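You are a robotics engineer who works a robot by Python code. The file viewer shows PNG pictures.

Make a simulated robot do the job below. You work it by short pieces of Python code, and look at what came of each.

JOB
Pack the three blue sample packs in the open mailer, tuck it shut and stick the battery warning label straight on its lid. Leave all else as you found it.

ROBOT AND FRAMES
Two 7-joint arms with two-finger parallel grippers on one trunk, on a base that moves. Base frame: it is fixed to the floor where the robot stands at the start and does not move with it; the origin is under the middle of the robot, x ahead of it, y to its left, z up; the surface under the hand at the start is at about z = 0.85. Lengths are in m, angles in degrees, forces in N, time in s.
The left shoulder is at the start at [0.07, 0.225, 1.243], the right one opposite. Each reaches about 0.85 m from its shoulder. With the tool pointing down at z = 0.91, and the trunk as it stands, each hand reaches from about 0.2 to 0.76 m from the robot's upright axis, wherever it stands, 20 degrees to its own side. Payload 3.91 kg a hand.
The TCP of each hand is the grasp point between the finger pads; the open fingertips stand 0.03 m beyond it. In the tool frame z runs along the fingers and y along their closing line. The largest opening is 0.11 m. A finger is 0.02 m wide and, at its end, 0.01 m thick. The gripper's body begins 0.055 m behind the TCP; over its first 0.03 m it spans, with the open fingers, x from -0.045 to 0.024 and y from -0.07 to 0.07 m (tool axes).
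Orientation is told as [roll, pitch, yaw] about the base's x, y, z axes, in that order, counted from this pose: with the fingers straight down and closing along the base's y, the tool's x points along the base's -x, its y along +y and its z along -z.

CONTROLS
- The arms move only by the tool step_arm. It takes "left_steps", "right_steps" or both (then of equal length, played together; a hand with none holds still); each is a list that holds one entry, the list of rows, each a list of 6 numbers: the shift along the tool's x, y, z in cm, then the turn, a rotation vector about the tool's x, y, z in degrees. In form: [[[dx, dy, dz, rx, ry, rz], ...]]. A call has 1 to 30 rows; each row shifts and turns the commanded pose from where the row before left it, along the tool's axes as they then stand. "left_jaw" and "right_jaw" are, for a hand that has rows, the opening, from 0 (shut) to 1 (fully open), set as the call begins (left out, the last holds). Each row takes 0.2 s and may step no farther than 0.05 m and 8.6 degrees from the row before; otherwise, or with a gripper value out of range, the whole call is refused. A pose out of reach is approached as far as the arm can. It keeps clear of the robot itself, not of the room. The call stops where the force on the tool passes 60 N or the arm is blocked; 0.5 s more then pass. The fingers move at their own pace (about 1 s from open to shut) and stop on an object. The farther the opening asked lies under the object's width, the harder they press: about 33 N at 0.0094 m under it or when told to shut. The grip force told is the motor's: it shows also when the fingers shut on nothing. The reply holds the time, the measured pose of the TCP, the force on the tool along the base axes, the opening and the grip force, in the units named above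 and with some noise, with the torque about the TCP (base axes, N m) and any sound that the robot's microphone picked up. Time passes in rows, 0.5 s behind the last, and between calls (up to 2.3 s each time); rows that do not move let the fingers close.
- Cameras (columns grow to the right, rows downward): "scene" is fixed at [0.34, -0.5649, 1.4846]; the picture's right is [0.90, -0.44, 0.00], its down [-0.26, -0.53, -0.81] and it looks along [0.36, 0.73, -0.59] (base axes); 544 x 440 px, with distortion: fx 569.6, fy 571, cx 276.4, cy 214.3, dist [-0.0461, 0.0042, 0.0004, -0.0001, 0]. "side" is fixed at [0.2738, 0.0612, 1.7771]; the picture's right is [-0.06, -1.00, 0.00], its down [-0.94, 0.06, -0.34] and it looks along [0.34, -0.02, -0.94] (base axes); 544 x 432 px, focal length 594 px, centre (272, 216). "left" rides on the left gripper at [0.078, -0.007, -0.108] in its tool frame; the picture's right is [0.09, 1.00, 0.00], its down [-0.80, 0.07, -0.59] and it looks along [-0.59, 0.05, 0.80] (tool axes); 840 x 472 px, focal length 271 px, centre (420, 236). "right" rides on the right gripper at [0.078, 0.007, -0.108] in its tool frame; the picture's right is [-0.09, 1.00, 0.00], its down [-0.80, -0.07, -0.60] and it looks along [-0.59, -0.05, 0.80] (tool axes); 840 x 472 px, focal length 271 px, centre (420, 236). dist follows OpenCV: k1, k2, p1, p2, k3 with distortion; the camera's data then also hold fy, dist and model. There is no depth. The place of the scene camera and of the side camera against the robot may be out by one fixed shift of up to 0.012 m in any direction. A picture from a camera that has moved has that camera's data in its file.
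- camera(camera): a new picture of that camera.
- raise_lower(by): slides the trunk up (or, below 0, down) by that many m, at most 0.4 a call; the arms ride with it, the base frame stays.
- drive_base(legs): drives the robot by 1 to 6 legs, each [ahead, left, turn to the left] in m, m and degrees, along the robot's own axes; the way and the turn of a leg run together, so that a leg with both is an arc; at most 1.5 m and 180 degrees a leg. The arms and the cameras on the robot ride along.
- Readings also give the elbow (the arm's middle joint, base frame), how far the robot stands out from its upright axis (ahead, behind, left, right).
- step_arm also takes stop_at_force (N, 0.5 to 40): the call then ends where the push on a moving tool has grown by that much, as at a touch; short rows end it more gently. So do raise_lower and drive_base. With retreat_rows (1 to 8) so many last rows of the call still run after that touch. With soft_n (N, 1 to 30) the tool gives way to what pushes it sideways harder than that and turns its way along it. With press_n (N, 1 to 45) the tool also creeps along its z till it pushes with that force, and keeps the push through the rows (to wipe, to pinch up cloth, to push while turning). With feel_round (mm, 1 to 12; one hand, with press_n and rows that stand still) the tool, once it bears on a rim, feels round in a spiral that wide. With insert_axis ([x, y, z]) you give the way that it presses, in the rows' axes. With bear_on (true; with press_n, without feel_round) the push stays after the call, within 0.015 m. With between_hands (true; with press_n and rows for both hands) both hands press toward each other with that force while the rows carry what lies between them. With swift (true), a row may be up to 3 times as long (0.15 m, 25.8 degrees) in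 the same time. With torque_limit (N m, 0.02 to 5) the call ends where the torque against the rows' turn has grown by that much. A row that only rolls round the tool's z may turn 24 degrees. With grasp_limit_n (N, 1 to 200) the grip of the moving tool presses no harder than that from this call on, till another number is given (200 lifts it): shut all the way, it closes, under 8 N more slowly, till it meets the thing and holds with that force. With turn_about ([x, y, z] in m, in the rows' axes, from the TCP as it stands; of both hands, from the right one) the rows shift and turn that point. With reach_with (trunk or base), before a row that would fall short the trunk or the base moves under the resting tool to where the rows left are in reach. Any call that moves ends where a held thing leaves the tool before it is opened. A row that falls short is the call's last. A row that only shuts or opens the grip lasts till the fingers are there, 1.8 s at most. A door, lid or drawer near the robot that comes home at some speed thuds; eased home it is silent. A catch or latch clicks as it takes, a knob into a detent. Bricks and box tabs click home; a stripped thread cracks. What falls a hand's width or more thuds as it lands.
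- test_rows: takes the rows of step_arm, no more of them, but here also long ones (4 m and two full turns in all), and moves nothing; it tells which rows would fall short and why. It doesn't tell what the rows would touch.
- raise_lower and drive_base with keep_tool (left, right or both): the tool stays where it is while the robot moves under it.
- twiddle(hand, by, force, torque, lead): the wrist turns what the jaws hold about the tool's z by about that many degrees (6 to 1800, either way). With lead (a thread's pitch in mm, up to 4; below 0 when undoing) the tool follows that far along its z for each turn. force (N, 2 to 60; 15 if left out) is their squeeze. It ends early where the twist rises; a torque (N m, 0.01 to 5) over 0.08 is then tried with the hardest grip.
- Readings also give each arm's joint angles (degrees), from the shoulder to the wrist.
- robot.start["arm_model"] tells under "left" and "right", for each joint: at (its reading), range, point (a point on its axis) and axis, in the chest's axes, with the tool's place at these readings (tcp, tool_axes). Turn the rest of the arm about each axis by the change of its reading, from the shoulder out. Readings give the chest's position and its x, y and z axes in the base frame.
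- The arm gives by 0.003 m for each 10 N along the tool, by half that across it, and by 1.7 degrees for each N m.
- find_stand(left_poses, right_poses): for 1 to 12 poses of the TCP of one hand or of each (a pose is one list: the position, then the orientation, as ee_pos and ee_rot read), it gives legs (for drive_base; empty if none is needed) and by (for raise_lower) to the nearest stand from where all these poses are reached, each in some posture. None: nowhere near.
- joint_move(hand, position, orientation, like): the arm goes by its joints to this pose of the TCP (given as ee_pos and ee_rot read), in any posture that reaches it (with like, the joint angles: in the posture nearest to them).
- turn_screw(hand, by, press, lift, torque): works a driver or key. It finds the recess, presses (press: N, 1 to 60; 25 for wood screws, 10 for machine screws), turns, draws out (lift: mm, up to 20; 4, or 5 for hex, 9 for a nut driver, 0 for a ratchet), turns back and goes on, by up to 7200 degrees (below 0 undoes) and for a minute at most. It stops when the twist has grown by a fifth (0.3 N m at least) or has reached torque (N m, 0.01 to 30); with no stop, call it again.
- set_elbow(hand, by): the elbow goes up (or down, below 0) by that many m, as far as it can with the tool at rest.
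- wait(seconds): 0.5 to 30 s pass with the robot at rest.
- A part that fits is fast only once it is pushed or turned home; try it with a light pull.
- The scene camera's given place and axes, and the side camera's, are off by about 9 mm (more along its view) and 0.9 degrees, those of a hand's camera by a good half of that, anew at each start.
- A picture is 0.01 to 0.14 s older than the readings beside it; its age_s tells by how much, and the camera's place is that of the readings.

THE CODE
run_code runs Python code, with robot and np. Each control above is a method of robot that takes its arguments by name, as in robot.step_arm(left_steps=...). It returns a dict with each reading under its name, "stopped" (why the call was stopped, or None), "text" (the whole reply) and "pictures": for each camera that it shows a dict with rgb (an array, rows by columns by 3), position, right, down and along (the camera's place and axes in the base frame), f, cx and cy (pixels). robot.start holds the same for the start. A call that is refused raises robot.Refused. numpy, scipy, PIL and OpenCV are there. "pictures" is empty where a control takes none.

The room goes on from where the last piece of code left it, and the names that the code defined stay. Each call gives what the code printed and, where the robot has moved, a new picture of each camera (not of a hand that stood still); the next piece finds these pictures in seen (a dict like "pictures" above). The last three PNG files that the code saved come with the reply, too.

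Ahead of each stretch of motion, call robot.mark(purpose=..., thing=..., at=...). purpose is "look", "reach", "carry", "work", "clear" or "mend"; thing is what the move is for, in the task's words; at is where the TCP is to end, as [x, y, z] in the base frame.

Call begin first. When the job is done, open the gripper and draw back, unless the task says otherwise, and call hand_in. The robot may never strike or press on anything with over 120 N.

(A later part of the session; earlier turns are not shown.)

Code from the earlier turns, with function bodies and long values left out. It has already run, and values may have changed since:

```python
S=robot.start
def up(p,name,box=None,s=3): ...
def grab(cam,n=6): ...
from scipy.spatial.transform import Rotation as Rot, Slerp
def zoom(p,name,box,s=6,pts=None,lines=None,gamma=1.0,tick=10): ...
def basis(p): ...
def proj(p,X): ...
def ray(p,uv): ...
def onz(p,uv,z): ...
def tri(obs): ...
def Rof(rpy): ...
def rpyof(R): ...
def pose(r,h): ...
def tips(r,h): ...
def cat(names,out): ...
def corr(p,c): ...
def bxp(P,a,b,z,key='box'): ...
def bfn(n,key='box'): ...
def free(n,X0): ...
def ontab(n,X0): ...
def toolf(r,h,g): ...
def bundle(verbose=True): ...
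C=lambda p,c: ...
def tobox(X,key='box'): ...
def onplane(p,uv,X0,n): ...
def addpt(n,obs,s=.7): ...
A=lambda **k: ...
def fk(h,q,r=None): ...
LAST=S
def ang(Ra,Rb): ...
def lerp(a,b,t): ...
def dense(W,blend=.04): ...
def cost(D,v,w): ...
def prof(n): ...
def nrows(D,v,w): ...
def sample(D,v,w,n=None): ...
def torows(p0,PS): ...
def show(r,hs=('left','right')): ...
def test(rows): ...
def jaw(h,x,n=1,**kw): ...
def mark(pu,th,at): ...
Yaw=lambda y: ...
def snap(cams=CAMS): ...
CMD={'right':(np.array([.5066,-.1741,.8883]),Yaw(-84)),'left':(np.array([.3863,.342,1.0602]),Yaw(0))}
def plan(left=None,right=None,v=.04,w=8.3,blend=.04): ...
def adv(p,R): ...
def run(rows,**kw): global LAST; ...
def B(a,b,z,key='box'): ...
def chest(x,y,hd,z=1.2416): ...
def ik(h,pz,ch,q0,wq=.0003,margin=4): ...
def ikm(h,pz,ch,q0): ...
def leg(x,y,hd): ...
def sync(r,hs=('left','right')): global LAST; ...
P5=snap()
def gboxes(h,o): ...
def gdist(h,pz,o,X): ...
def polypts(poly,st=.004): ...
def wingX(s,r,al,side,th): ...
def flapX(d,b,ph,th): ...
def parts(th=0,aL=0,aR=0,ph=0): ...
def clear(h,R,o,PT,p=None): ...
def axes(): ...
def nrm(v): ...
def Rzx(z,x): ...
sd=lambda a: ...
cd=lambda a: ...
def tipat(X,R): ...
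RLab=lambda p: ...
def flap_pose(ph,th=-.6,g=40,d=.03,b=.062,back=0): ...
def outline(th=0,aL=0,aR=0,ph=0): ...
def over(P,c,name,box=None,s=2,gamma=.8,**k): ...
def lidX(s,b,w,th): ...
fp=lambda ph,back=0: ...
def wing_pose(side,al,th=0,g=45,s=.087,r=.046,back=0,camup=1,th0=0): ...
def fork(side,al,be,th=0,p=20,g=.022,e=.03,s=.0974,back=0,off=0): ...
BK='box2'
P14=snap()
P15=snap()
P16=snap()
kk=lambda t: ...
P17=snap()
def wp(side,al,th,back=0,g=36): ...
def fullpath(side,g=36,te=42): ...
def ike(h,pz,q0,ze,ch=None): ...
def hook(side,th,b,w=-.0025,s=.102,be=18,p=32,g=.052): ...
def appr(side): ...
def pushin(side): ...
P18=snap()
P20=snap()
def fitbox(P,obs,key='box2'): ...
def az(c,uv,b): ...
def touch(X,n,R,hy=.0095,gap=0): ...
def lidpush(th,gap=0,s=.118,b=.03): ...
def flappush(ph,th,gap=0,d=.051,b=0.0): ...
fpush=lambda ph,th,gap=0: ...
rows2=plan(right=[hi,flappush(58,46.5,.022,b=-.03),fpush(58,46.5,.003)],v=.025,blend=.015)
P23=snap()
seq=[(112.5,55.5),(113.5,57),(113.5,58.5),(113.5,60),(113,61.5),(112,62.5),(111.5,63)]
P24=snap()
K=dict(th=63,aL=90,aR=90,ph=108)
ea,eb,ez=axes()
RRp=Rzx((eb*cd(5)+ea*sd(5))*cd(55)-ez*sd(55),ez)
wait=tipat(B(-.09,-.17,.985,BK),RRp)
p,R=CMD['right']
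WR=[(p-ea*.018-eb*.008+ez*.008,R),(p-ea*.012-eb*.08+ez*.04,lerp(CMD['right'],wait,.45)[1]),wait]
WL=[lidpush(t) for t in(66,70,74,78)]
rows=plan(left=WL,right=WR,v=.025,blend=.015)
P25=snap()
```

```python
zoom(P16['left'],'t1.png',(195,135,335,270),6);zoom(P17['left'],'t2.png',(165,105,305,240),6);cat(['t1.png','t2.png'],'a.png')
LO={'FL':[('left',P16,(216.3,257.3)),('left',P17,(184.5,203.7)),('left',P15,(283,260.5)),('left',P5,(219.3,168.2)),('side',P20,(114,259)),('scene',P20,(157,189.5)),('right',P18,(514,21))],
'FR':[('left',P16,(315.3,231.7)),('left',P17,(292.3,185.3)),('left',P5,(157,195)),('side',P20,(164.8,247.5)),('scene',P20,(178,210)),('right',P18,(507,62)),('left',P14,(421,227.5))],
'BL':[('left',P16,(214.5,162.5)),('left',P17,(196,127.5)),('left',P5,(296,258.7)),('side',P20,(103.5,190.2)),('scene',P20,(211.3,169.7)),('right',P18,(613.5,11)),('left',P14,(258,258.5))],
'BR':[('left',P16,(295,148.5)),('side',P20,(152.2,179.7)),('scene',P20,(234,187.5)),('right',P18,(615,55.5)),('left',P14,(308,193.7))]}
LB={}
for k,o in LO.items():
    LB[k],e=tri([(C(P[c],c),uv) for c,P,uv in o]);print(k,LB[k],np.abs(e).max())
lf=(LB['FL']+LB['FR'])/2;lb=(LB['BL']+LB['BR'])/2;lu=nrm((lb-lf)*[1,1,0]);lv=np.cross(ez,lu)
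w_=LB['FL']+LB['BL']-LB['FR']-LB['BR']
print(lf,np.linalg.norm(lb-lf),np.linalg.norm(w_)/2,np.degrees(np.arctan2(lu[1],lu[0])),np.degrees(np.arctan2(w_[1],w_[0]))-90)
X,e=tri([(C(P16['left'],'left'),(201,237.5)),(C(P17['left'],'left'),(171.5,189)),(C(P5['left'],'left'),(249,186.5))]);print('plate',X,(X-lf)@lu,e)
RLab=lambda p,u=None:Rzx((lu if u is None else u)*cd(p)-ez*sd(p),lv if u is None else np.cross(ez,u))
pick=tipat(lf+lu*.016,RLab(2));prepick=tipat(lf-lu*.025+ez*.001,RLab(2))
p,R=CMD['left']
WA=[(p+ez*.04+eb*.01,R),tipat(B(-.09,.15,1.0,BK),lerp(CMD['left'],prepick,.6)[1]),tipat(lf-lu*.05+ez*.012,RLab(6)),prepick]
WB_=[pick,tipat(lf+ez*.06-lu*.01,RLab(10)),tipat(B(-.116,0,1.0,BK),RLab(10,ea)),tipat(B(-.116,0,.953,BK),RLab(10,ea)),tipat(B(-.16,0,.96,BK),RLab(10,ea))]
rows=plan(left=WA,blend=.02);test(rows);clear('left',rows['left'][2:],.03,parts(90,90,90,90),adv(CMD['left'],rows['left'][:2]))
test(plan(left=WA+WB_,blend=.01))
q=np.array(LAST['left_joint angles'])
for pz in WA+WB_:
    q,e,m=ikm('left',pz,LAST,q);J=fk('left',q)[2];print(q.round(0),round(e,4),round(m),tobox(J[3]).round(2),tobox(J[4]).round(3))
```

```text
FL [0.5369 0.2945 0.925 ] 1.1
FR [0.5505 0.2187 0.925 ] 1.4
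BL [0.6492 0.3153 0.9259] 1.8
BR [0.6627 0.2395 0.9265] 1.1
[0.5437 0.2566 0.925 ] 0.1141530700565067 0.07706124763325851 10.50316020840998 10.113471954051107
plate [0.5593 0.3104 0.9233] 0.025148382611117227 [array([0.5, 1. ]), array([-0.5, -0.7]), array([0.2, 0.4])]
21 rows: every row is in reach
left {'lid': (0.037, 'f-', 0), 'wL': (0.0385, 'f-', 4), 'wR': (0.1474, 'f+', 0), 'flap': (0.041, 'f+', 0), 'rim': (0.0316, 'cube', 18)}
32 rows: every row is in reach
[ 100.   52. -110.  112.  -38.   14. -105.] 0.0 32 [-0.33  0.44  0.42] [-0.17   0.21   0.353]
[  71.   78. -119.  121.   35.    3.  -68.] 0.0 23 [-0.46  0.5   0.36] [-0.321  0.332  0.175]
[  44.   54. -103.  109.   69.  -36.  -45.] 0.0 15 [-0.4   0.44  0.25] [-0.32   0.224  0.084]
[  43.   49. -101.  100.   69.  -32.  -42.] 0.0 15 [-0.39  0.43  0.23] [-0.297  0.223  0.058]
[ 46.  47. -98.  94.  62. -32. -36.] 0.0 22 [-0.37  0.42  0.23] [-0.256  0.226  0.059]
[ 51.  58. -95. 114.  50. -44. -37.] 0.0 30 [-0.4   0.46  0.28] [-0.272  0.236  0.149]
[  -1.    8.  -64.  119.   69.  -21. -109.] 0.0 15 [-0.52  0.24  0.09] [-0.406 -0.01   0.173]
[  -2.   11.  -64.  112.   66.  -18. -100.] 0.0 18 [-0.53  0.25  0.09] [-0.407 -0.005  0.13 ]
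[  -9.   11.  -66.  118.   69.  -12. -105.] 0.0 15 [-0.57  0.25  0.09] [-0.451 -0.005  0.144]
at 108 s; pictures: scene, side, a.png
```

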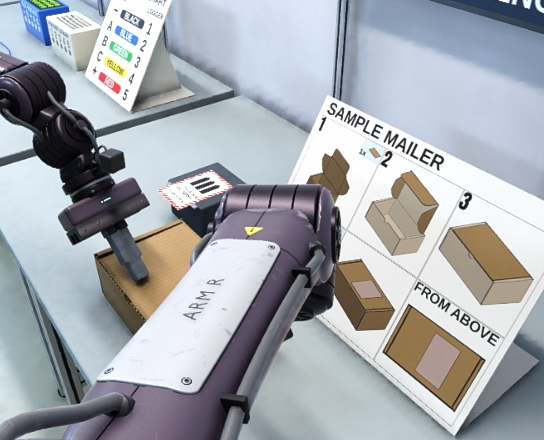

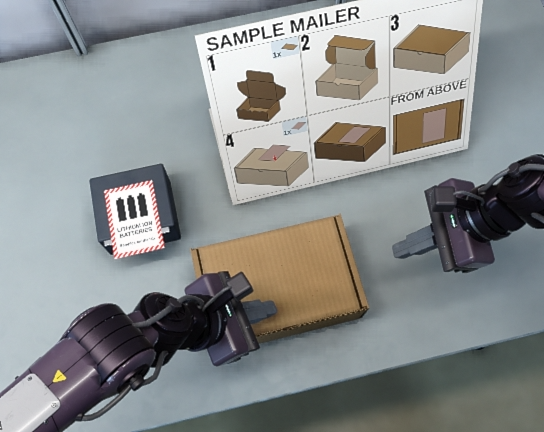

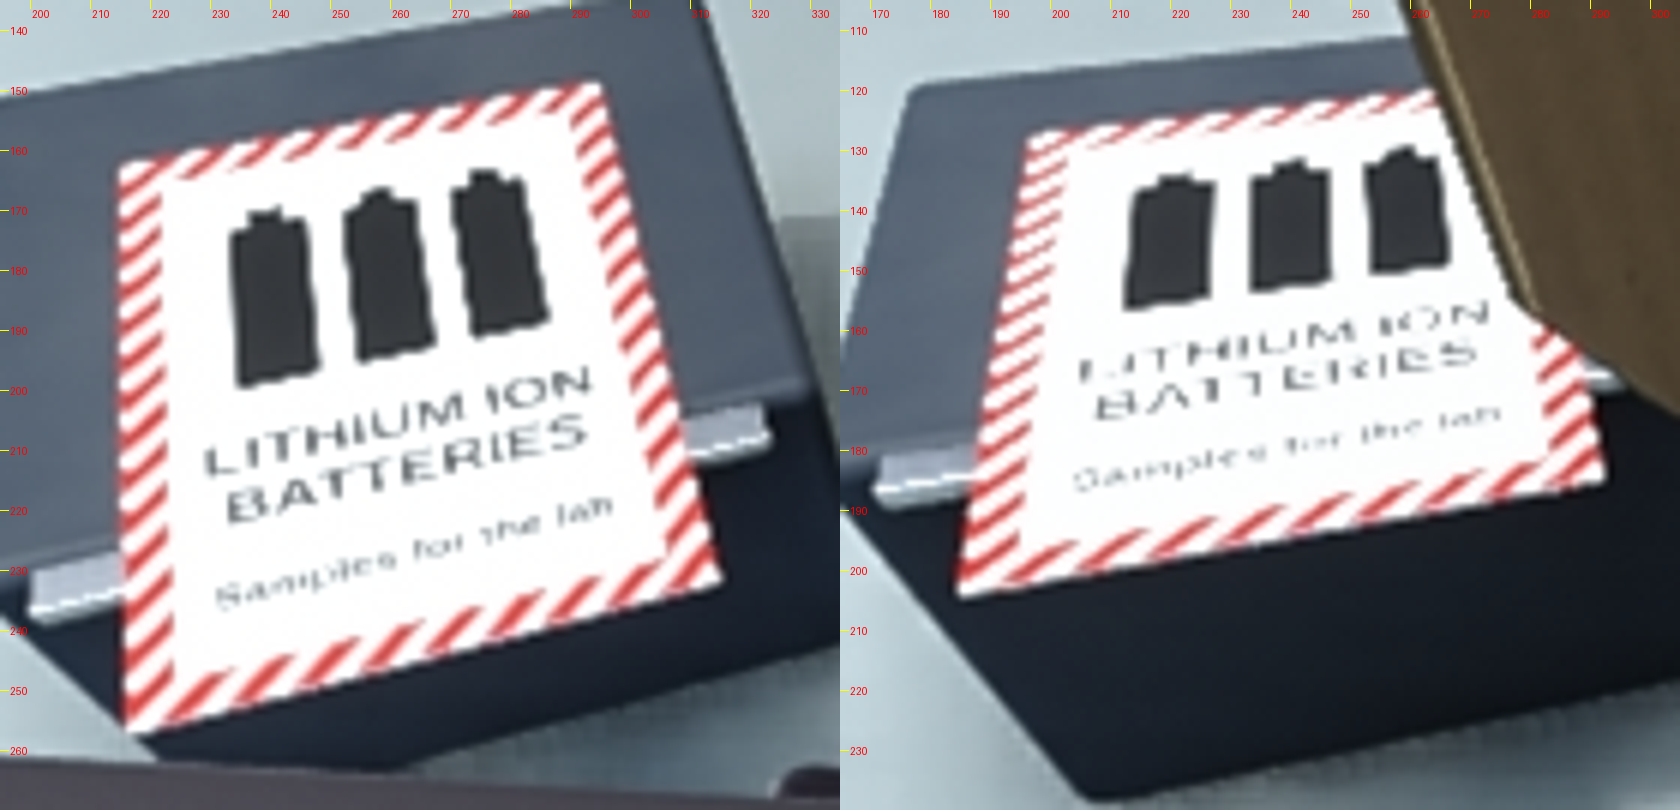

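```python
lu=np.array([cd(10.35),sd(10.35),0]);lv=np.cross(ez,lu)
pick=tipat(lf+lu*.017,RLab(2));prepick=tipat(lf-lu*.025+ez*.001,RLab(3))
WA[-1]=prepick
mark('reach','battery warning label',pick[0])
rows=plan(left=WA,blend=.02)
r=run(rows,left_jaw=.22)
P26=snap();S26=LAST
def lowpts(h):
    q=LAST[h+'_joint angles'];p,R,J=fk(h,q);o=[]
    for i in(3,4,5):
        q2=np.array(q,float);q2[i]+=1;ax=nrm(Rot.from_matrix(fk(h,q2)[1]@R.T).as_rotvec());o.append((tobox(J[i]).round(3),ax.round(2)))
    return o
print(lowpts('left'))
zoom(P25['right'],'t1.png',(300,0,560,200),3);zoom(P26['right'],'t2.png',(300,0,560,200),3);cat(['t1.png','t2.png'],'a.png')
zoom(P26['left'],'b.png',(300,60,560,280),5,pts=proj(C(P26['left'],'left'),list(LB.values())))
zoom(P26['scene'],'c.png',(0,150,240,360),5)
```

```text
t 113.1 stopped None {"left joints allow a turn about the tool's z of": [140.0, -270.0]}
  left [0.4904, 0.245, 0.9262] [87.0, 0.0, -79.5] F [0.1, 0.0, 0.3] T [0.01, -0.03, 0.01] open 0.024 0.1 q [44.8, 49.3, -103.3, 101.3, 69.7, -33.1, -42.2] el [0.111, 0.4186, 1.0911]
[(array([-0.384,  0.429,  0.241]), array([-0.83, -0.  , -0.56])), (array([-0.298,  0.222,  0.063]), array([-0.4 , -0.71,  0.59])), (array([-0.234,  0.192,  0.087]), array([ 0.09, -0.66, -0.74]))]
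at 113 s; pictures: scene, left, side, a.png, b.png, c.png
```

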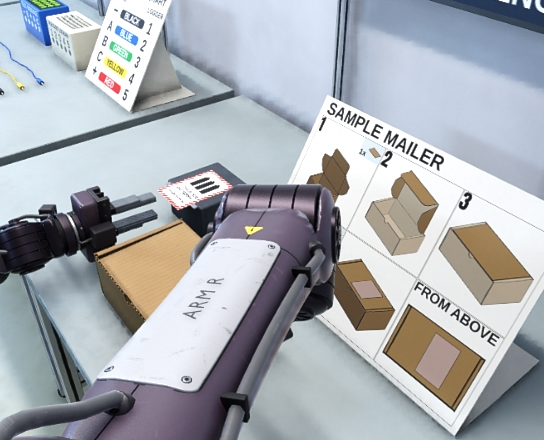

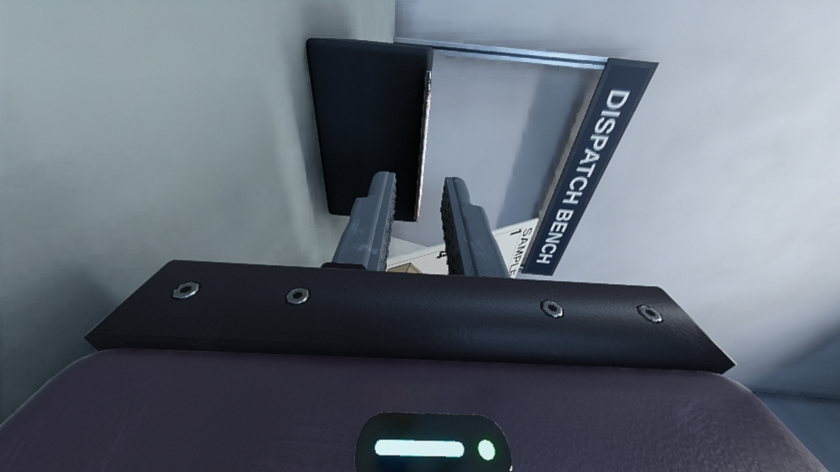

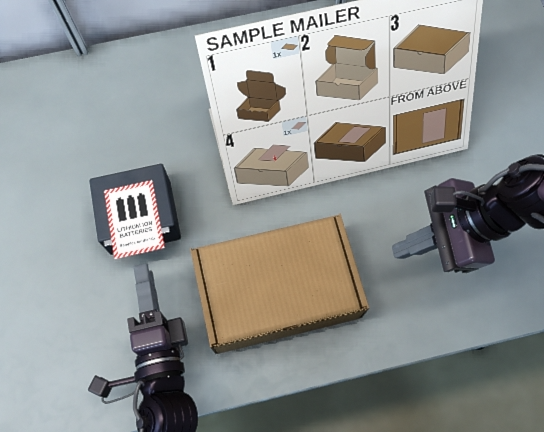

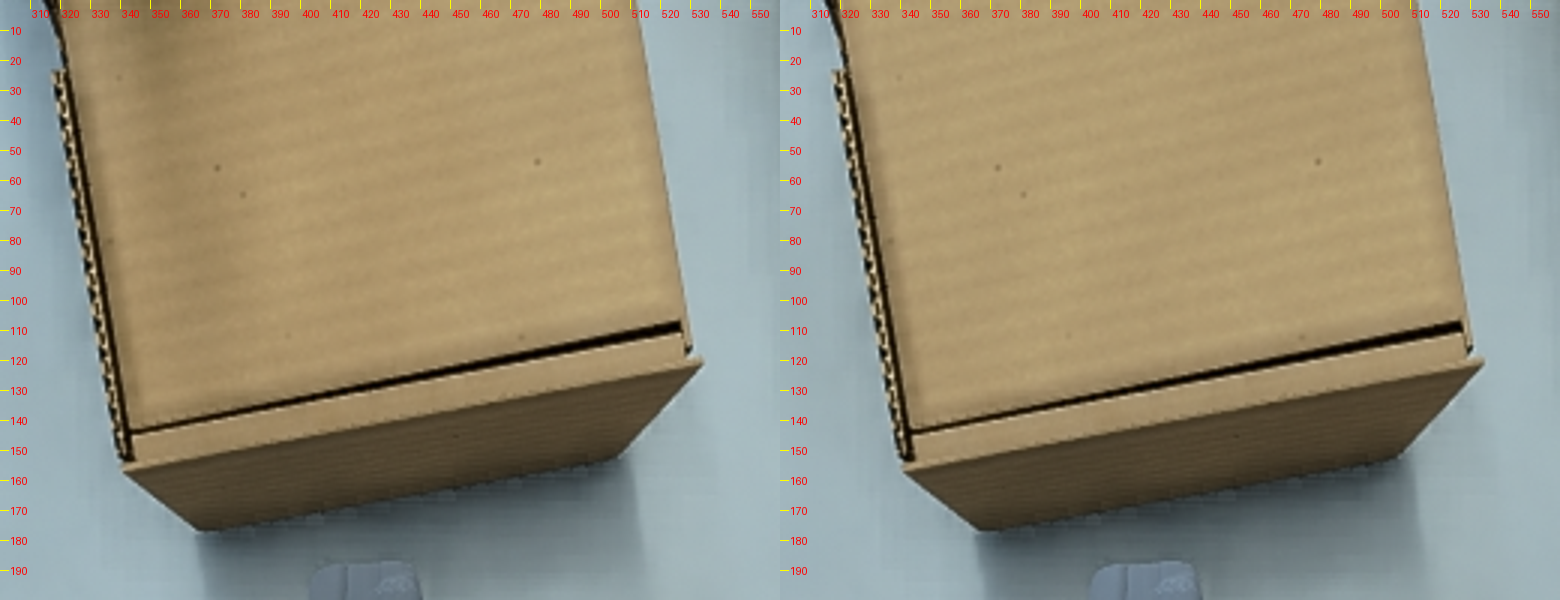

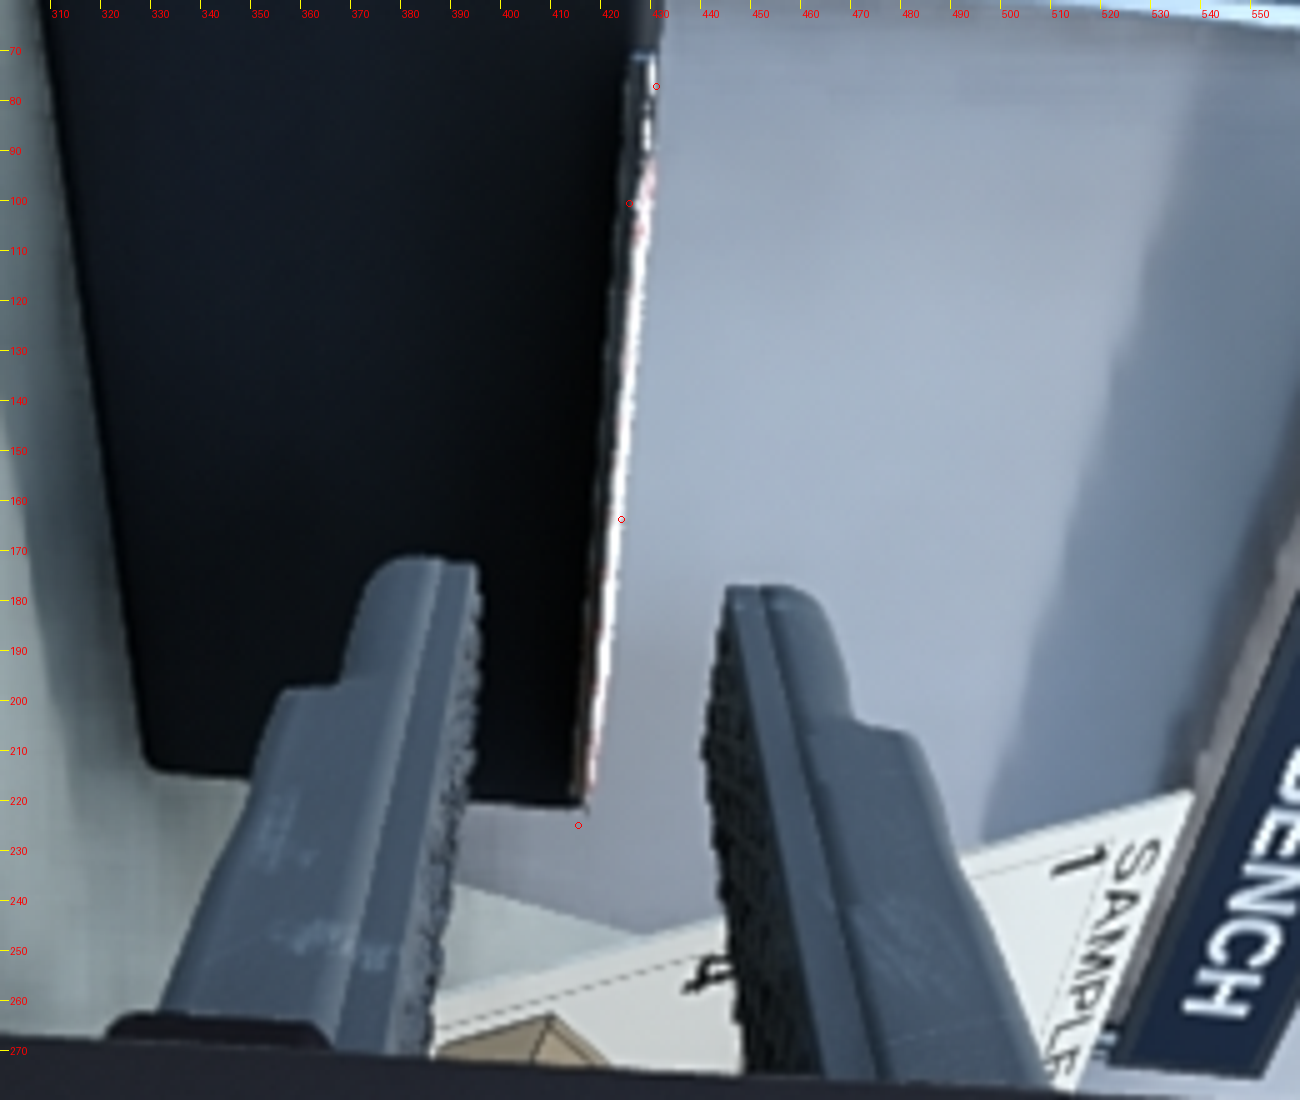

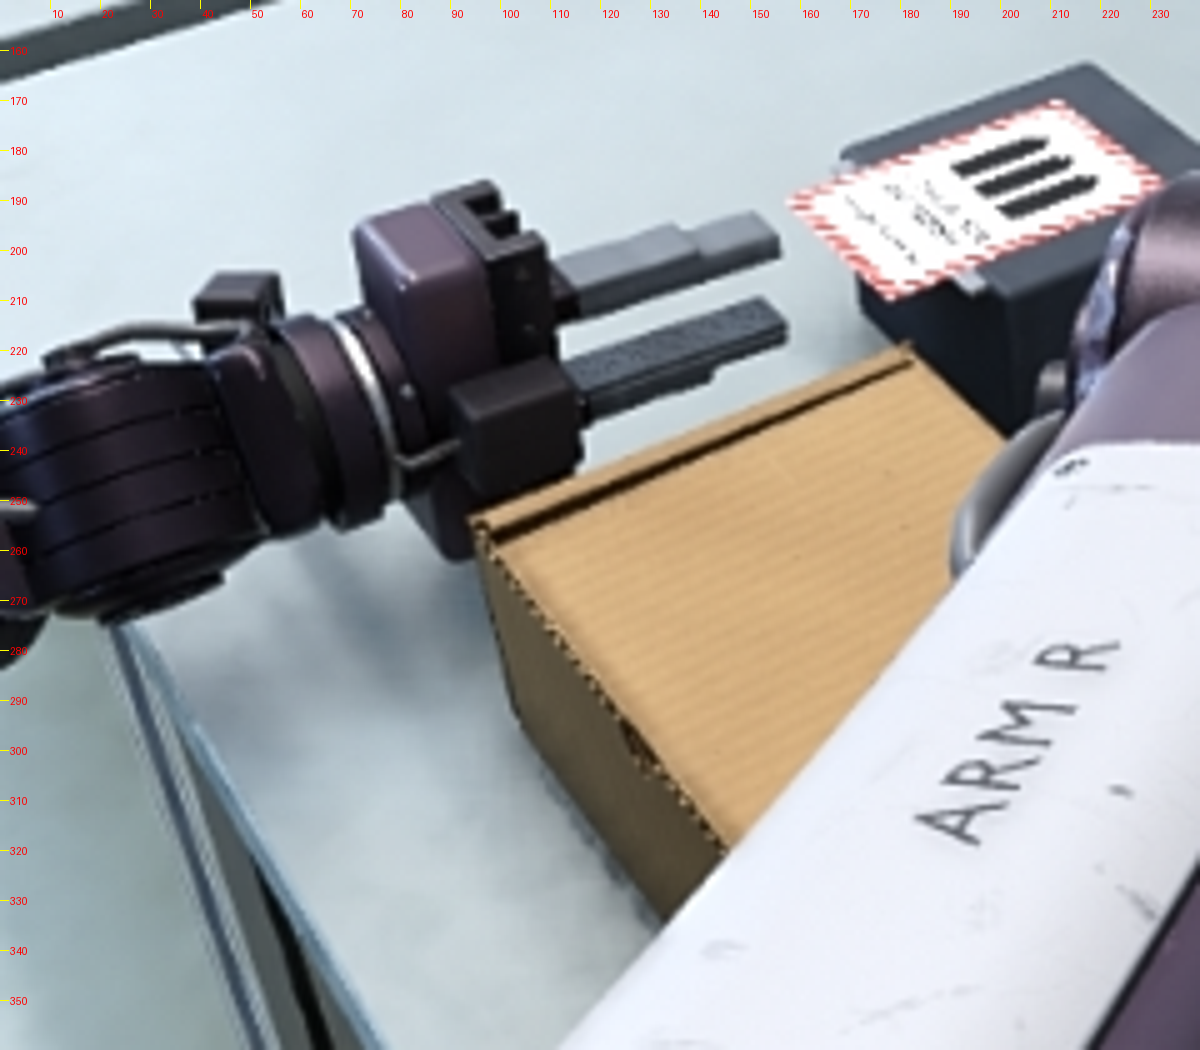

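```python
def posefrompic(p,h):
    p0,R_0=pose(S,h);Bc=R_0.T@basis(S['pictures'][h]);tc=R_0.T@(S['pictures'][h]['position']-p0)
    R=basis(p)@Bc.T;return p['position']-R@tc,R
print(posefrompic(P26['left'],'left')[0],CMD['left'][0])
pick=tipat(lf+lu*.017+ez*.0008,RLab(4))
r=run(plan(left=[pick],v=.012),stop_at_force=5)
print(pick[0],posefrompic(grab('left',1),'left')[0])
if not r['stopped']:
    r=jaw('left',0.,grasp_limit_n=15)
P27=snap();S27=LAST
zoom(P27['left'],'b.png',(300,20,560,280),4)
zoom(P27['scene'],'t1.png',(110,150,250,250),6);zoom(P27['side'],'t2.png',(80,160,190,290),6);cat(['t1.png','t2.png'],'c.png')
```

```text
[0.4893 0.2457 0.9273] [0.4896 0.2467 0.9276]
t 115.3 stopped None {"left joints allow a turn about the tool's z of": [150.0, -270.0]}
  left [0.5295, 0.2536, 0.9264] [86.1, 0.1, -79.5] F [0.4, -0.4, -0.1] T [0.03, -0.01, -0.04] open 0.024 0.1 q [48.3, 47.4, -101.6, 95.7, 61.4, -34.9, -35.4] el [0.124, 0.4107, 1.0965]
[0.531  0.2543 0.9279] [0.5293 0.2535 0.9285]
t 120.5 stopped None {'left_mean force': [0.1, 0.42, 2.2], 'right_mean force': [0.06, 0.04, 0.09], "left joints allow a turn about the tool's z of": [150.0, -270.0]}
  left [0.5318, 0.253, 0.9278] [86.1, 0.1, -79.5] F [0.3, 0.9, 3.1] T [0.03, -0.15, -0.05] open 0.0008 5.4 q [48.4, 47.5, -101.5, 95.9, 61.4, -35.0, -35.6] el [0.1267, 0.4112, 1.0961]
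at 120 s; pictures: scene, left, side, b.png, c.png
```

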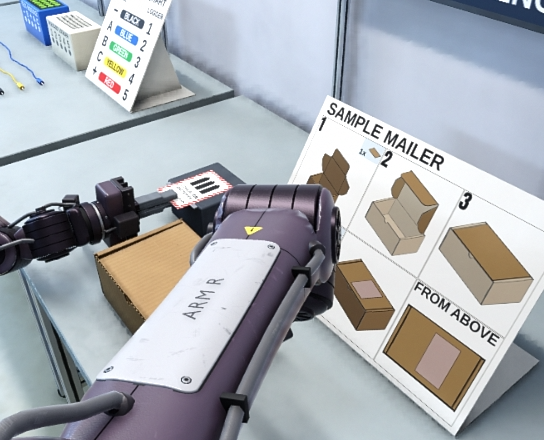

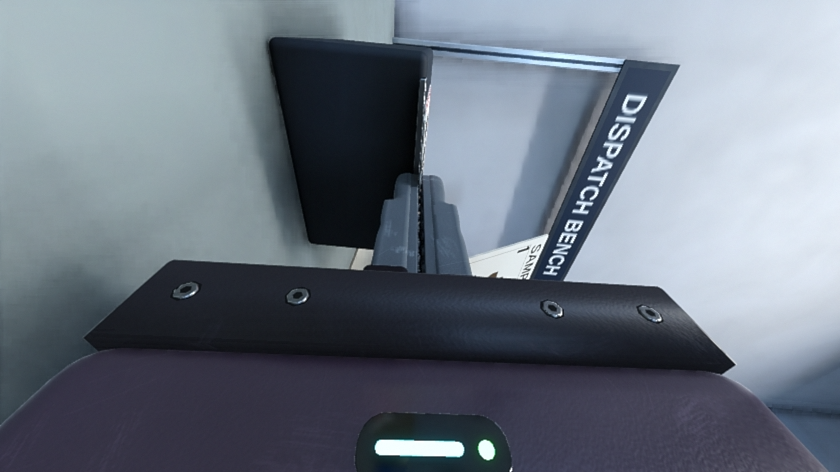

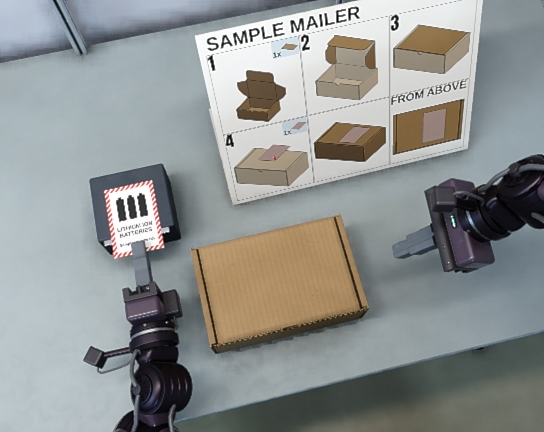

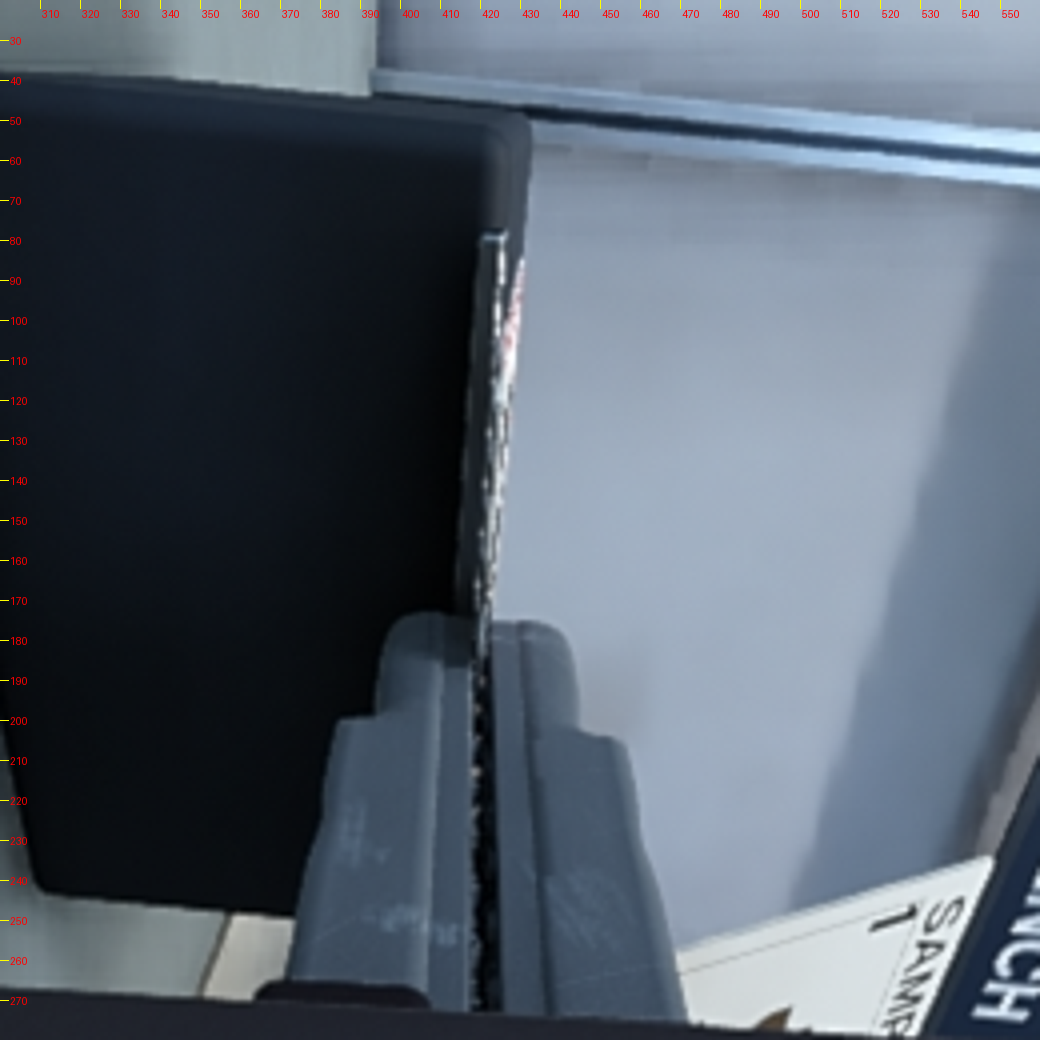

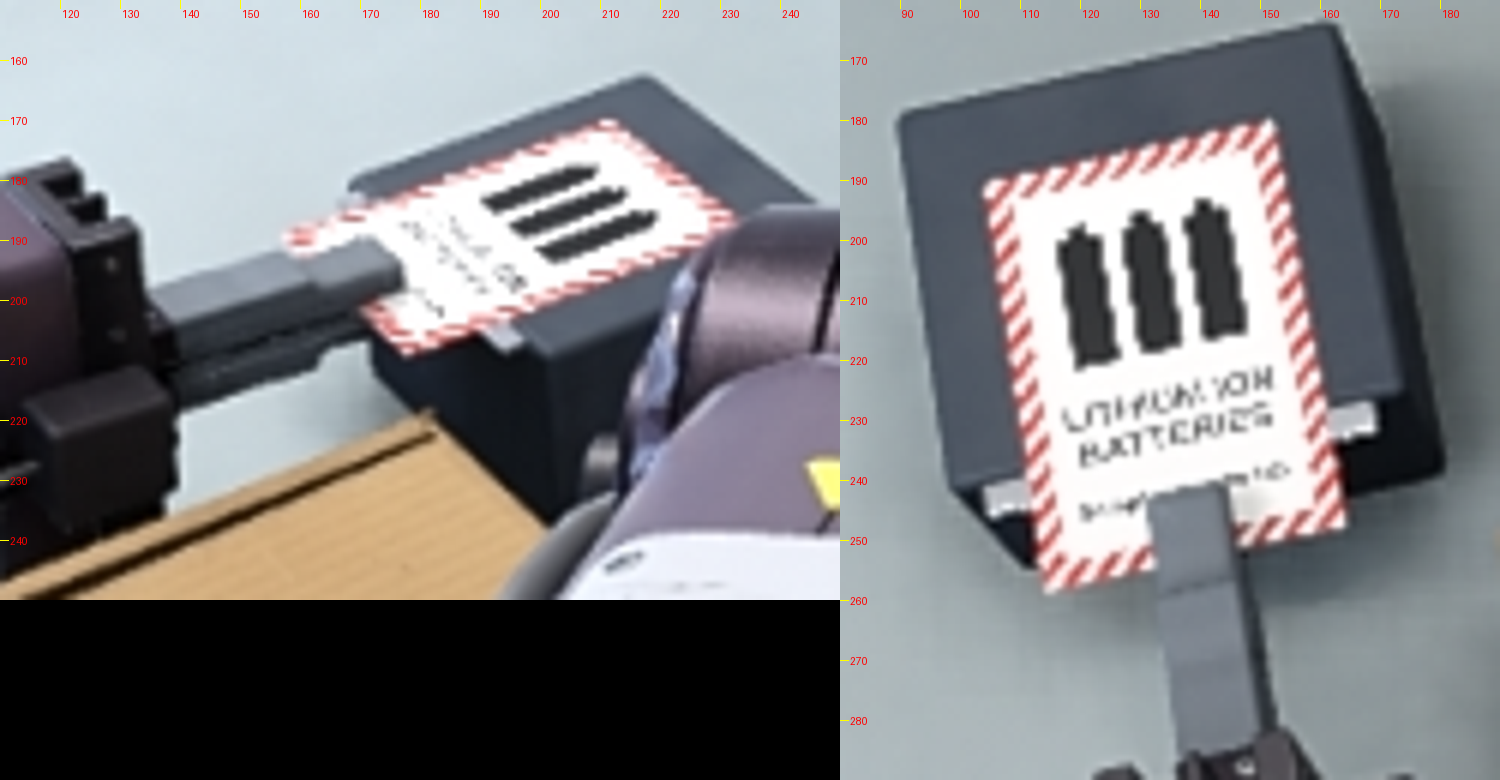

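```python
mark('carry','battery warning label',tipat(B(-.113,0,.953,BK),RLab(11,ea))[0])
p,R=CMD['left']
rows=plan(left=[(p-lu*.004+ez*.005,R),(p-lu*.018+ez*.025,R)],v=.005,blend=.003)
rows['left']=[[0]*6]+rows['left']
r=run(rows,stop_at_force=12)
print(r['text'][:300])
P28=snap();S28=LAST
zoom(P28['left'],'b.png',(300,20,560,280),4)
zoom(P28['scene'],'t1.png',(100,140,250,250),6);zoom(P28['side'],'t2.png',(80,160,190,290),6);cat(['t1.png','t2.png'],'c.png')
```

```text
t 122.6 stopped None {"left joints allow a turn about the tool's z of": [150.0, -270.0]}
  left [0.5135, 0.2516, 0.9516] [85.7, 0.1, -79.4] F [0.5, -0.5, -0.4] T [-0.03, 0.05, 0.02] open 0.0006 3.9 q [48.9, 51.3, -101.2, 103.4, 62.8, -36.7, -39.7] el [0.1186, 0.4257, 1.1047]
t: 122.6
left_ee_pos: [0.5135, 0.2516, 0.9516]
left_ee_rot: [85.7, 0.1, -79.4]
left_contact_force: [0.5, -0.5, -0.4]
left_ft_torque: [-0.03, 0.05, 0.02]
left_opening: 0.0006
left_finger_force: 3.9
left_joint angles: [48.9, 51.3, -101.2, 103.4, 62.8, -36.7, -39.7]
left_elbow: [0.1186, 0.4257, 1.1047]
at 123 s; pictures: scene, left, side, b.png, c.png
```

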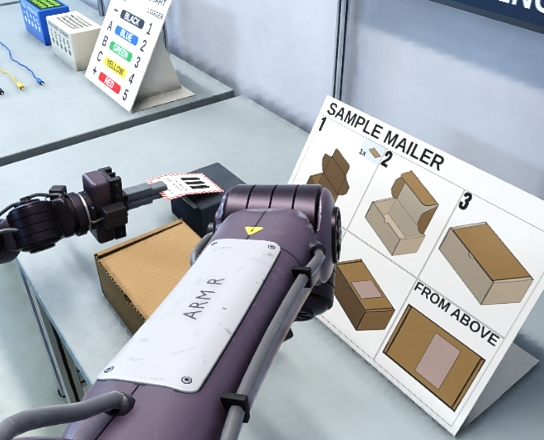

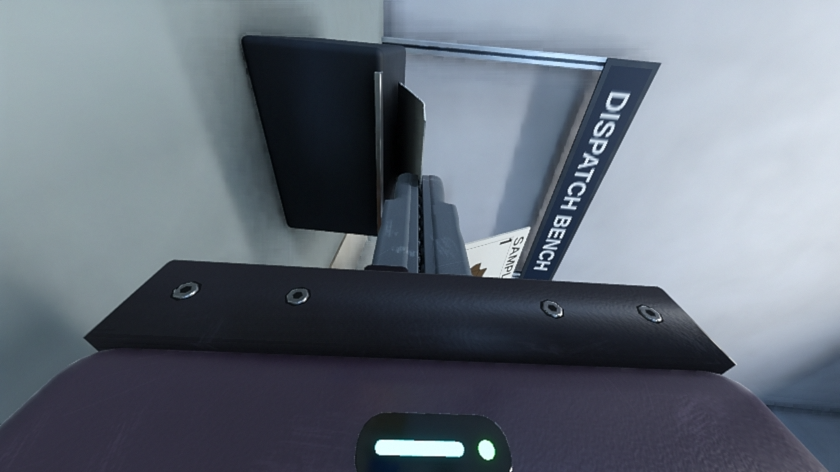

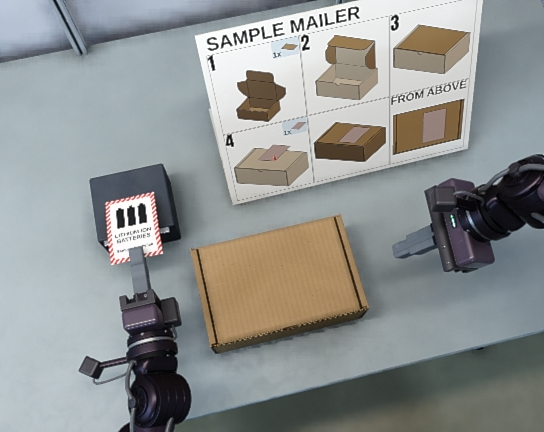

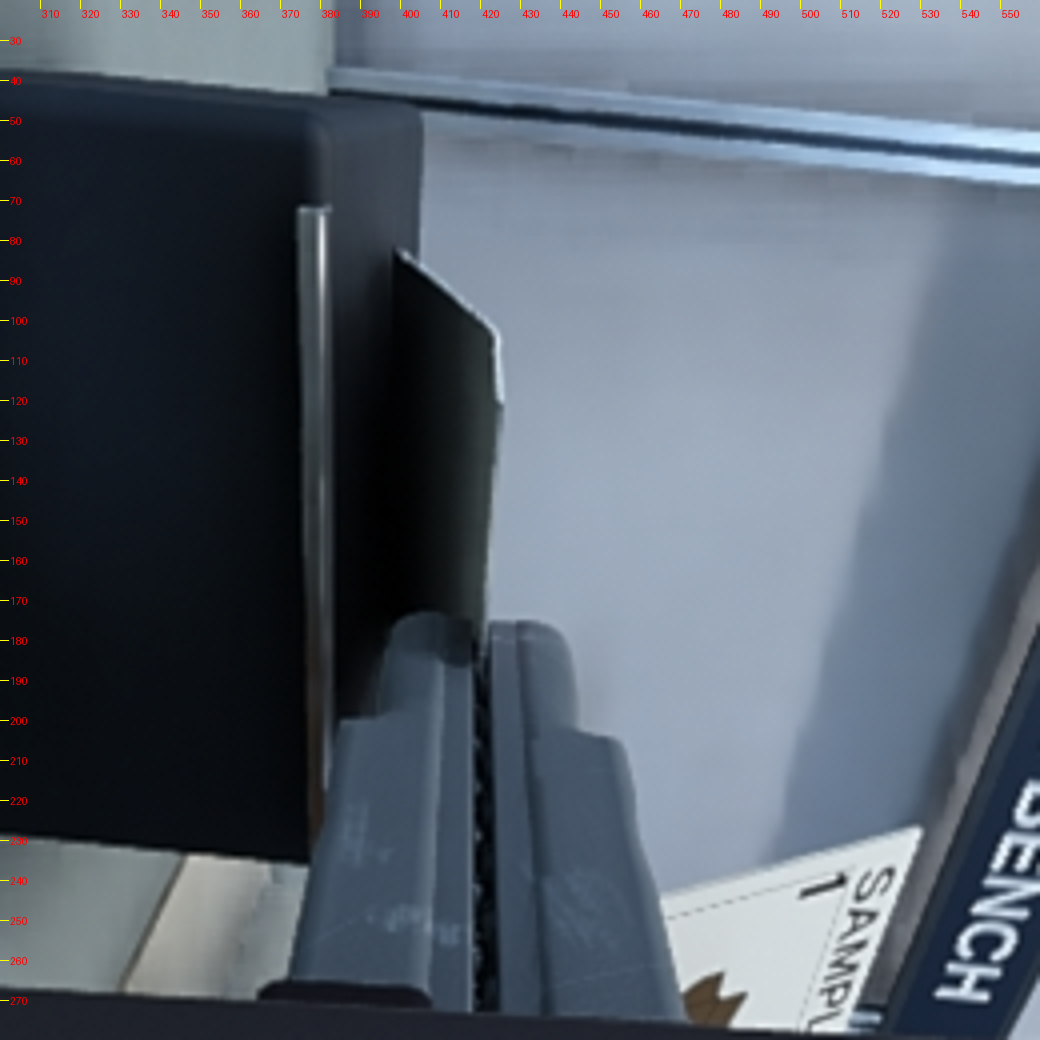

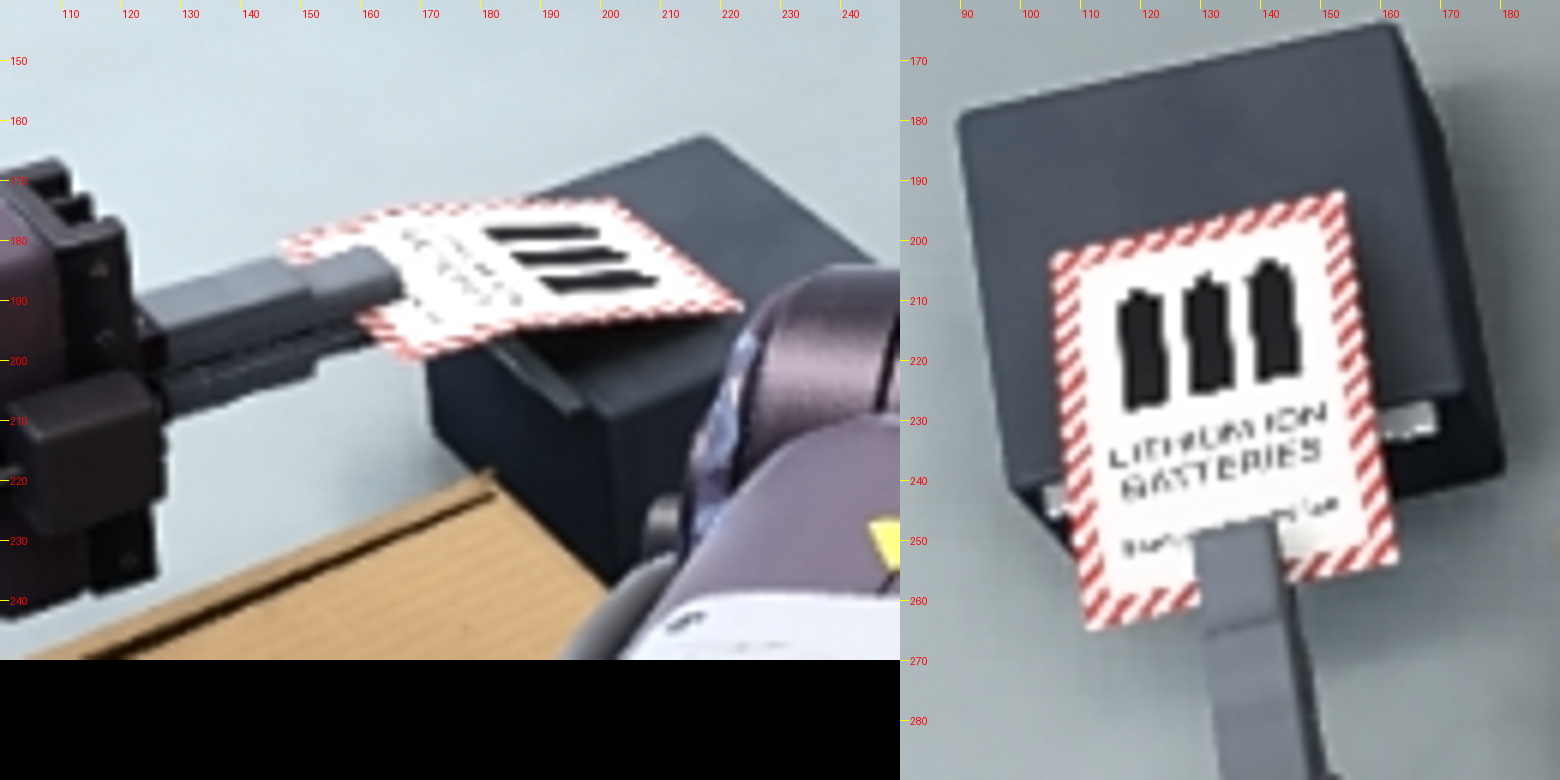

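```python
fitbox(P26,[('side','BRt',(340.3,213.7)),('side','BLt',(190.7,248)),('side','FRt',(369.2,308.3)),('side','FLt',(210.2,345.6)),('scene','FLt',(94,254.3)),('right','FRt',(340.5,157)),('right','BRt',(534.7,121.3)),('right','FRb',(366.5,177.3)),('right','BRb',(505.5,152))])
ea,eb,ez=axes()
p,R=CMD['left']
hov=tipat(B(-.113,0,1.015,BK),RLab(6,ea))
W=[tipat(lf-lu*.03+ez*.09,RLab(5)),tipat(B(-.09,.1,1.025,BK),RLab(6,ea)),hov]
rows=plan(left=W,v=.022,blend=.03)
if 'every row' in test(rows): r=run(rows)
P29=snap();S29=LAST
zoom(P29['left'],'b.png',(200,0,560,290),4)
zoom(P29['scene'],'t1.png',(70,180,210,320),6);zoom(P29['side'],'t2.png',(220,220,340,360),6);cat(['t1.png','t2.png'],'c.png')
```

```text
box [0.5658 0.0634 0.1864] 10.681553606247839 moved [-0.0005  0.0001] [ 0.1 -0.4  0.1  0.2 -0.5 -1.   0.8  0.5  0.9  0.1  0.9 -0.6 -1.5 -0.1  0.8 -0.2 -0.9  0.6]
15 rows: every row is in reach
t 126.6 stopped None {"left joints allow a turn about the tool's z of": [70.0, -240.0]}
  left [0.4255, 0.0357, 1.0166] [84.1, 0.1, -79.5] F [-0.7, -0.3, 0.6] T [0.03, 0.0, 0.0] open 0.0006 3.7 q [8.3, 12.2, -72.4, 117.4, 77.8, -21.6, -104.9] el [0.0476, 0.2321, 0.9501]
at 127 s; pictures: scene, left, side, b.png, c.png
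```

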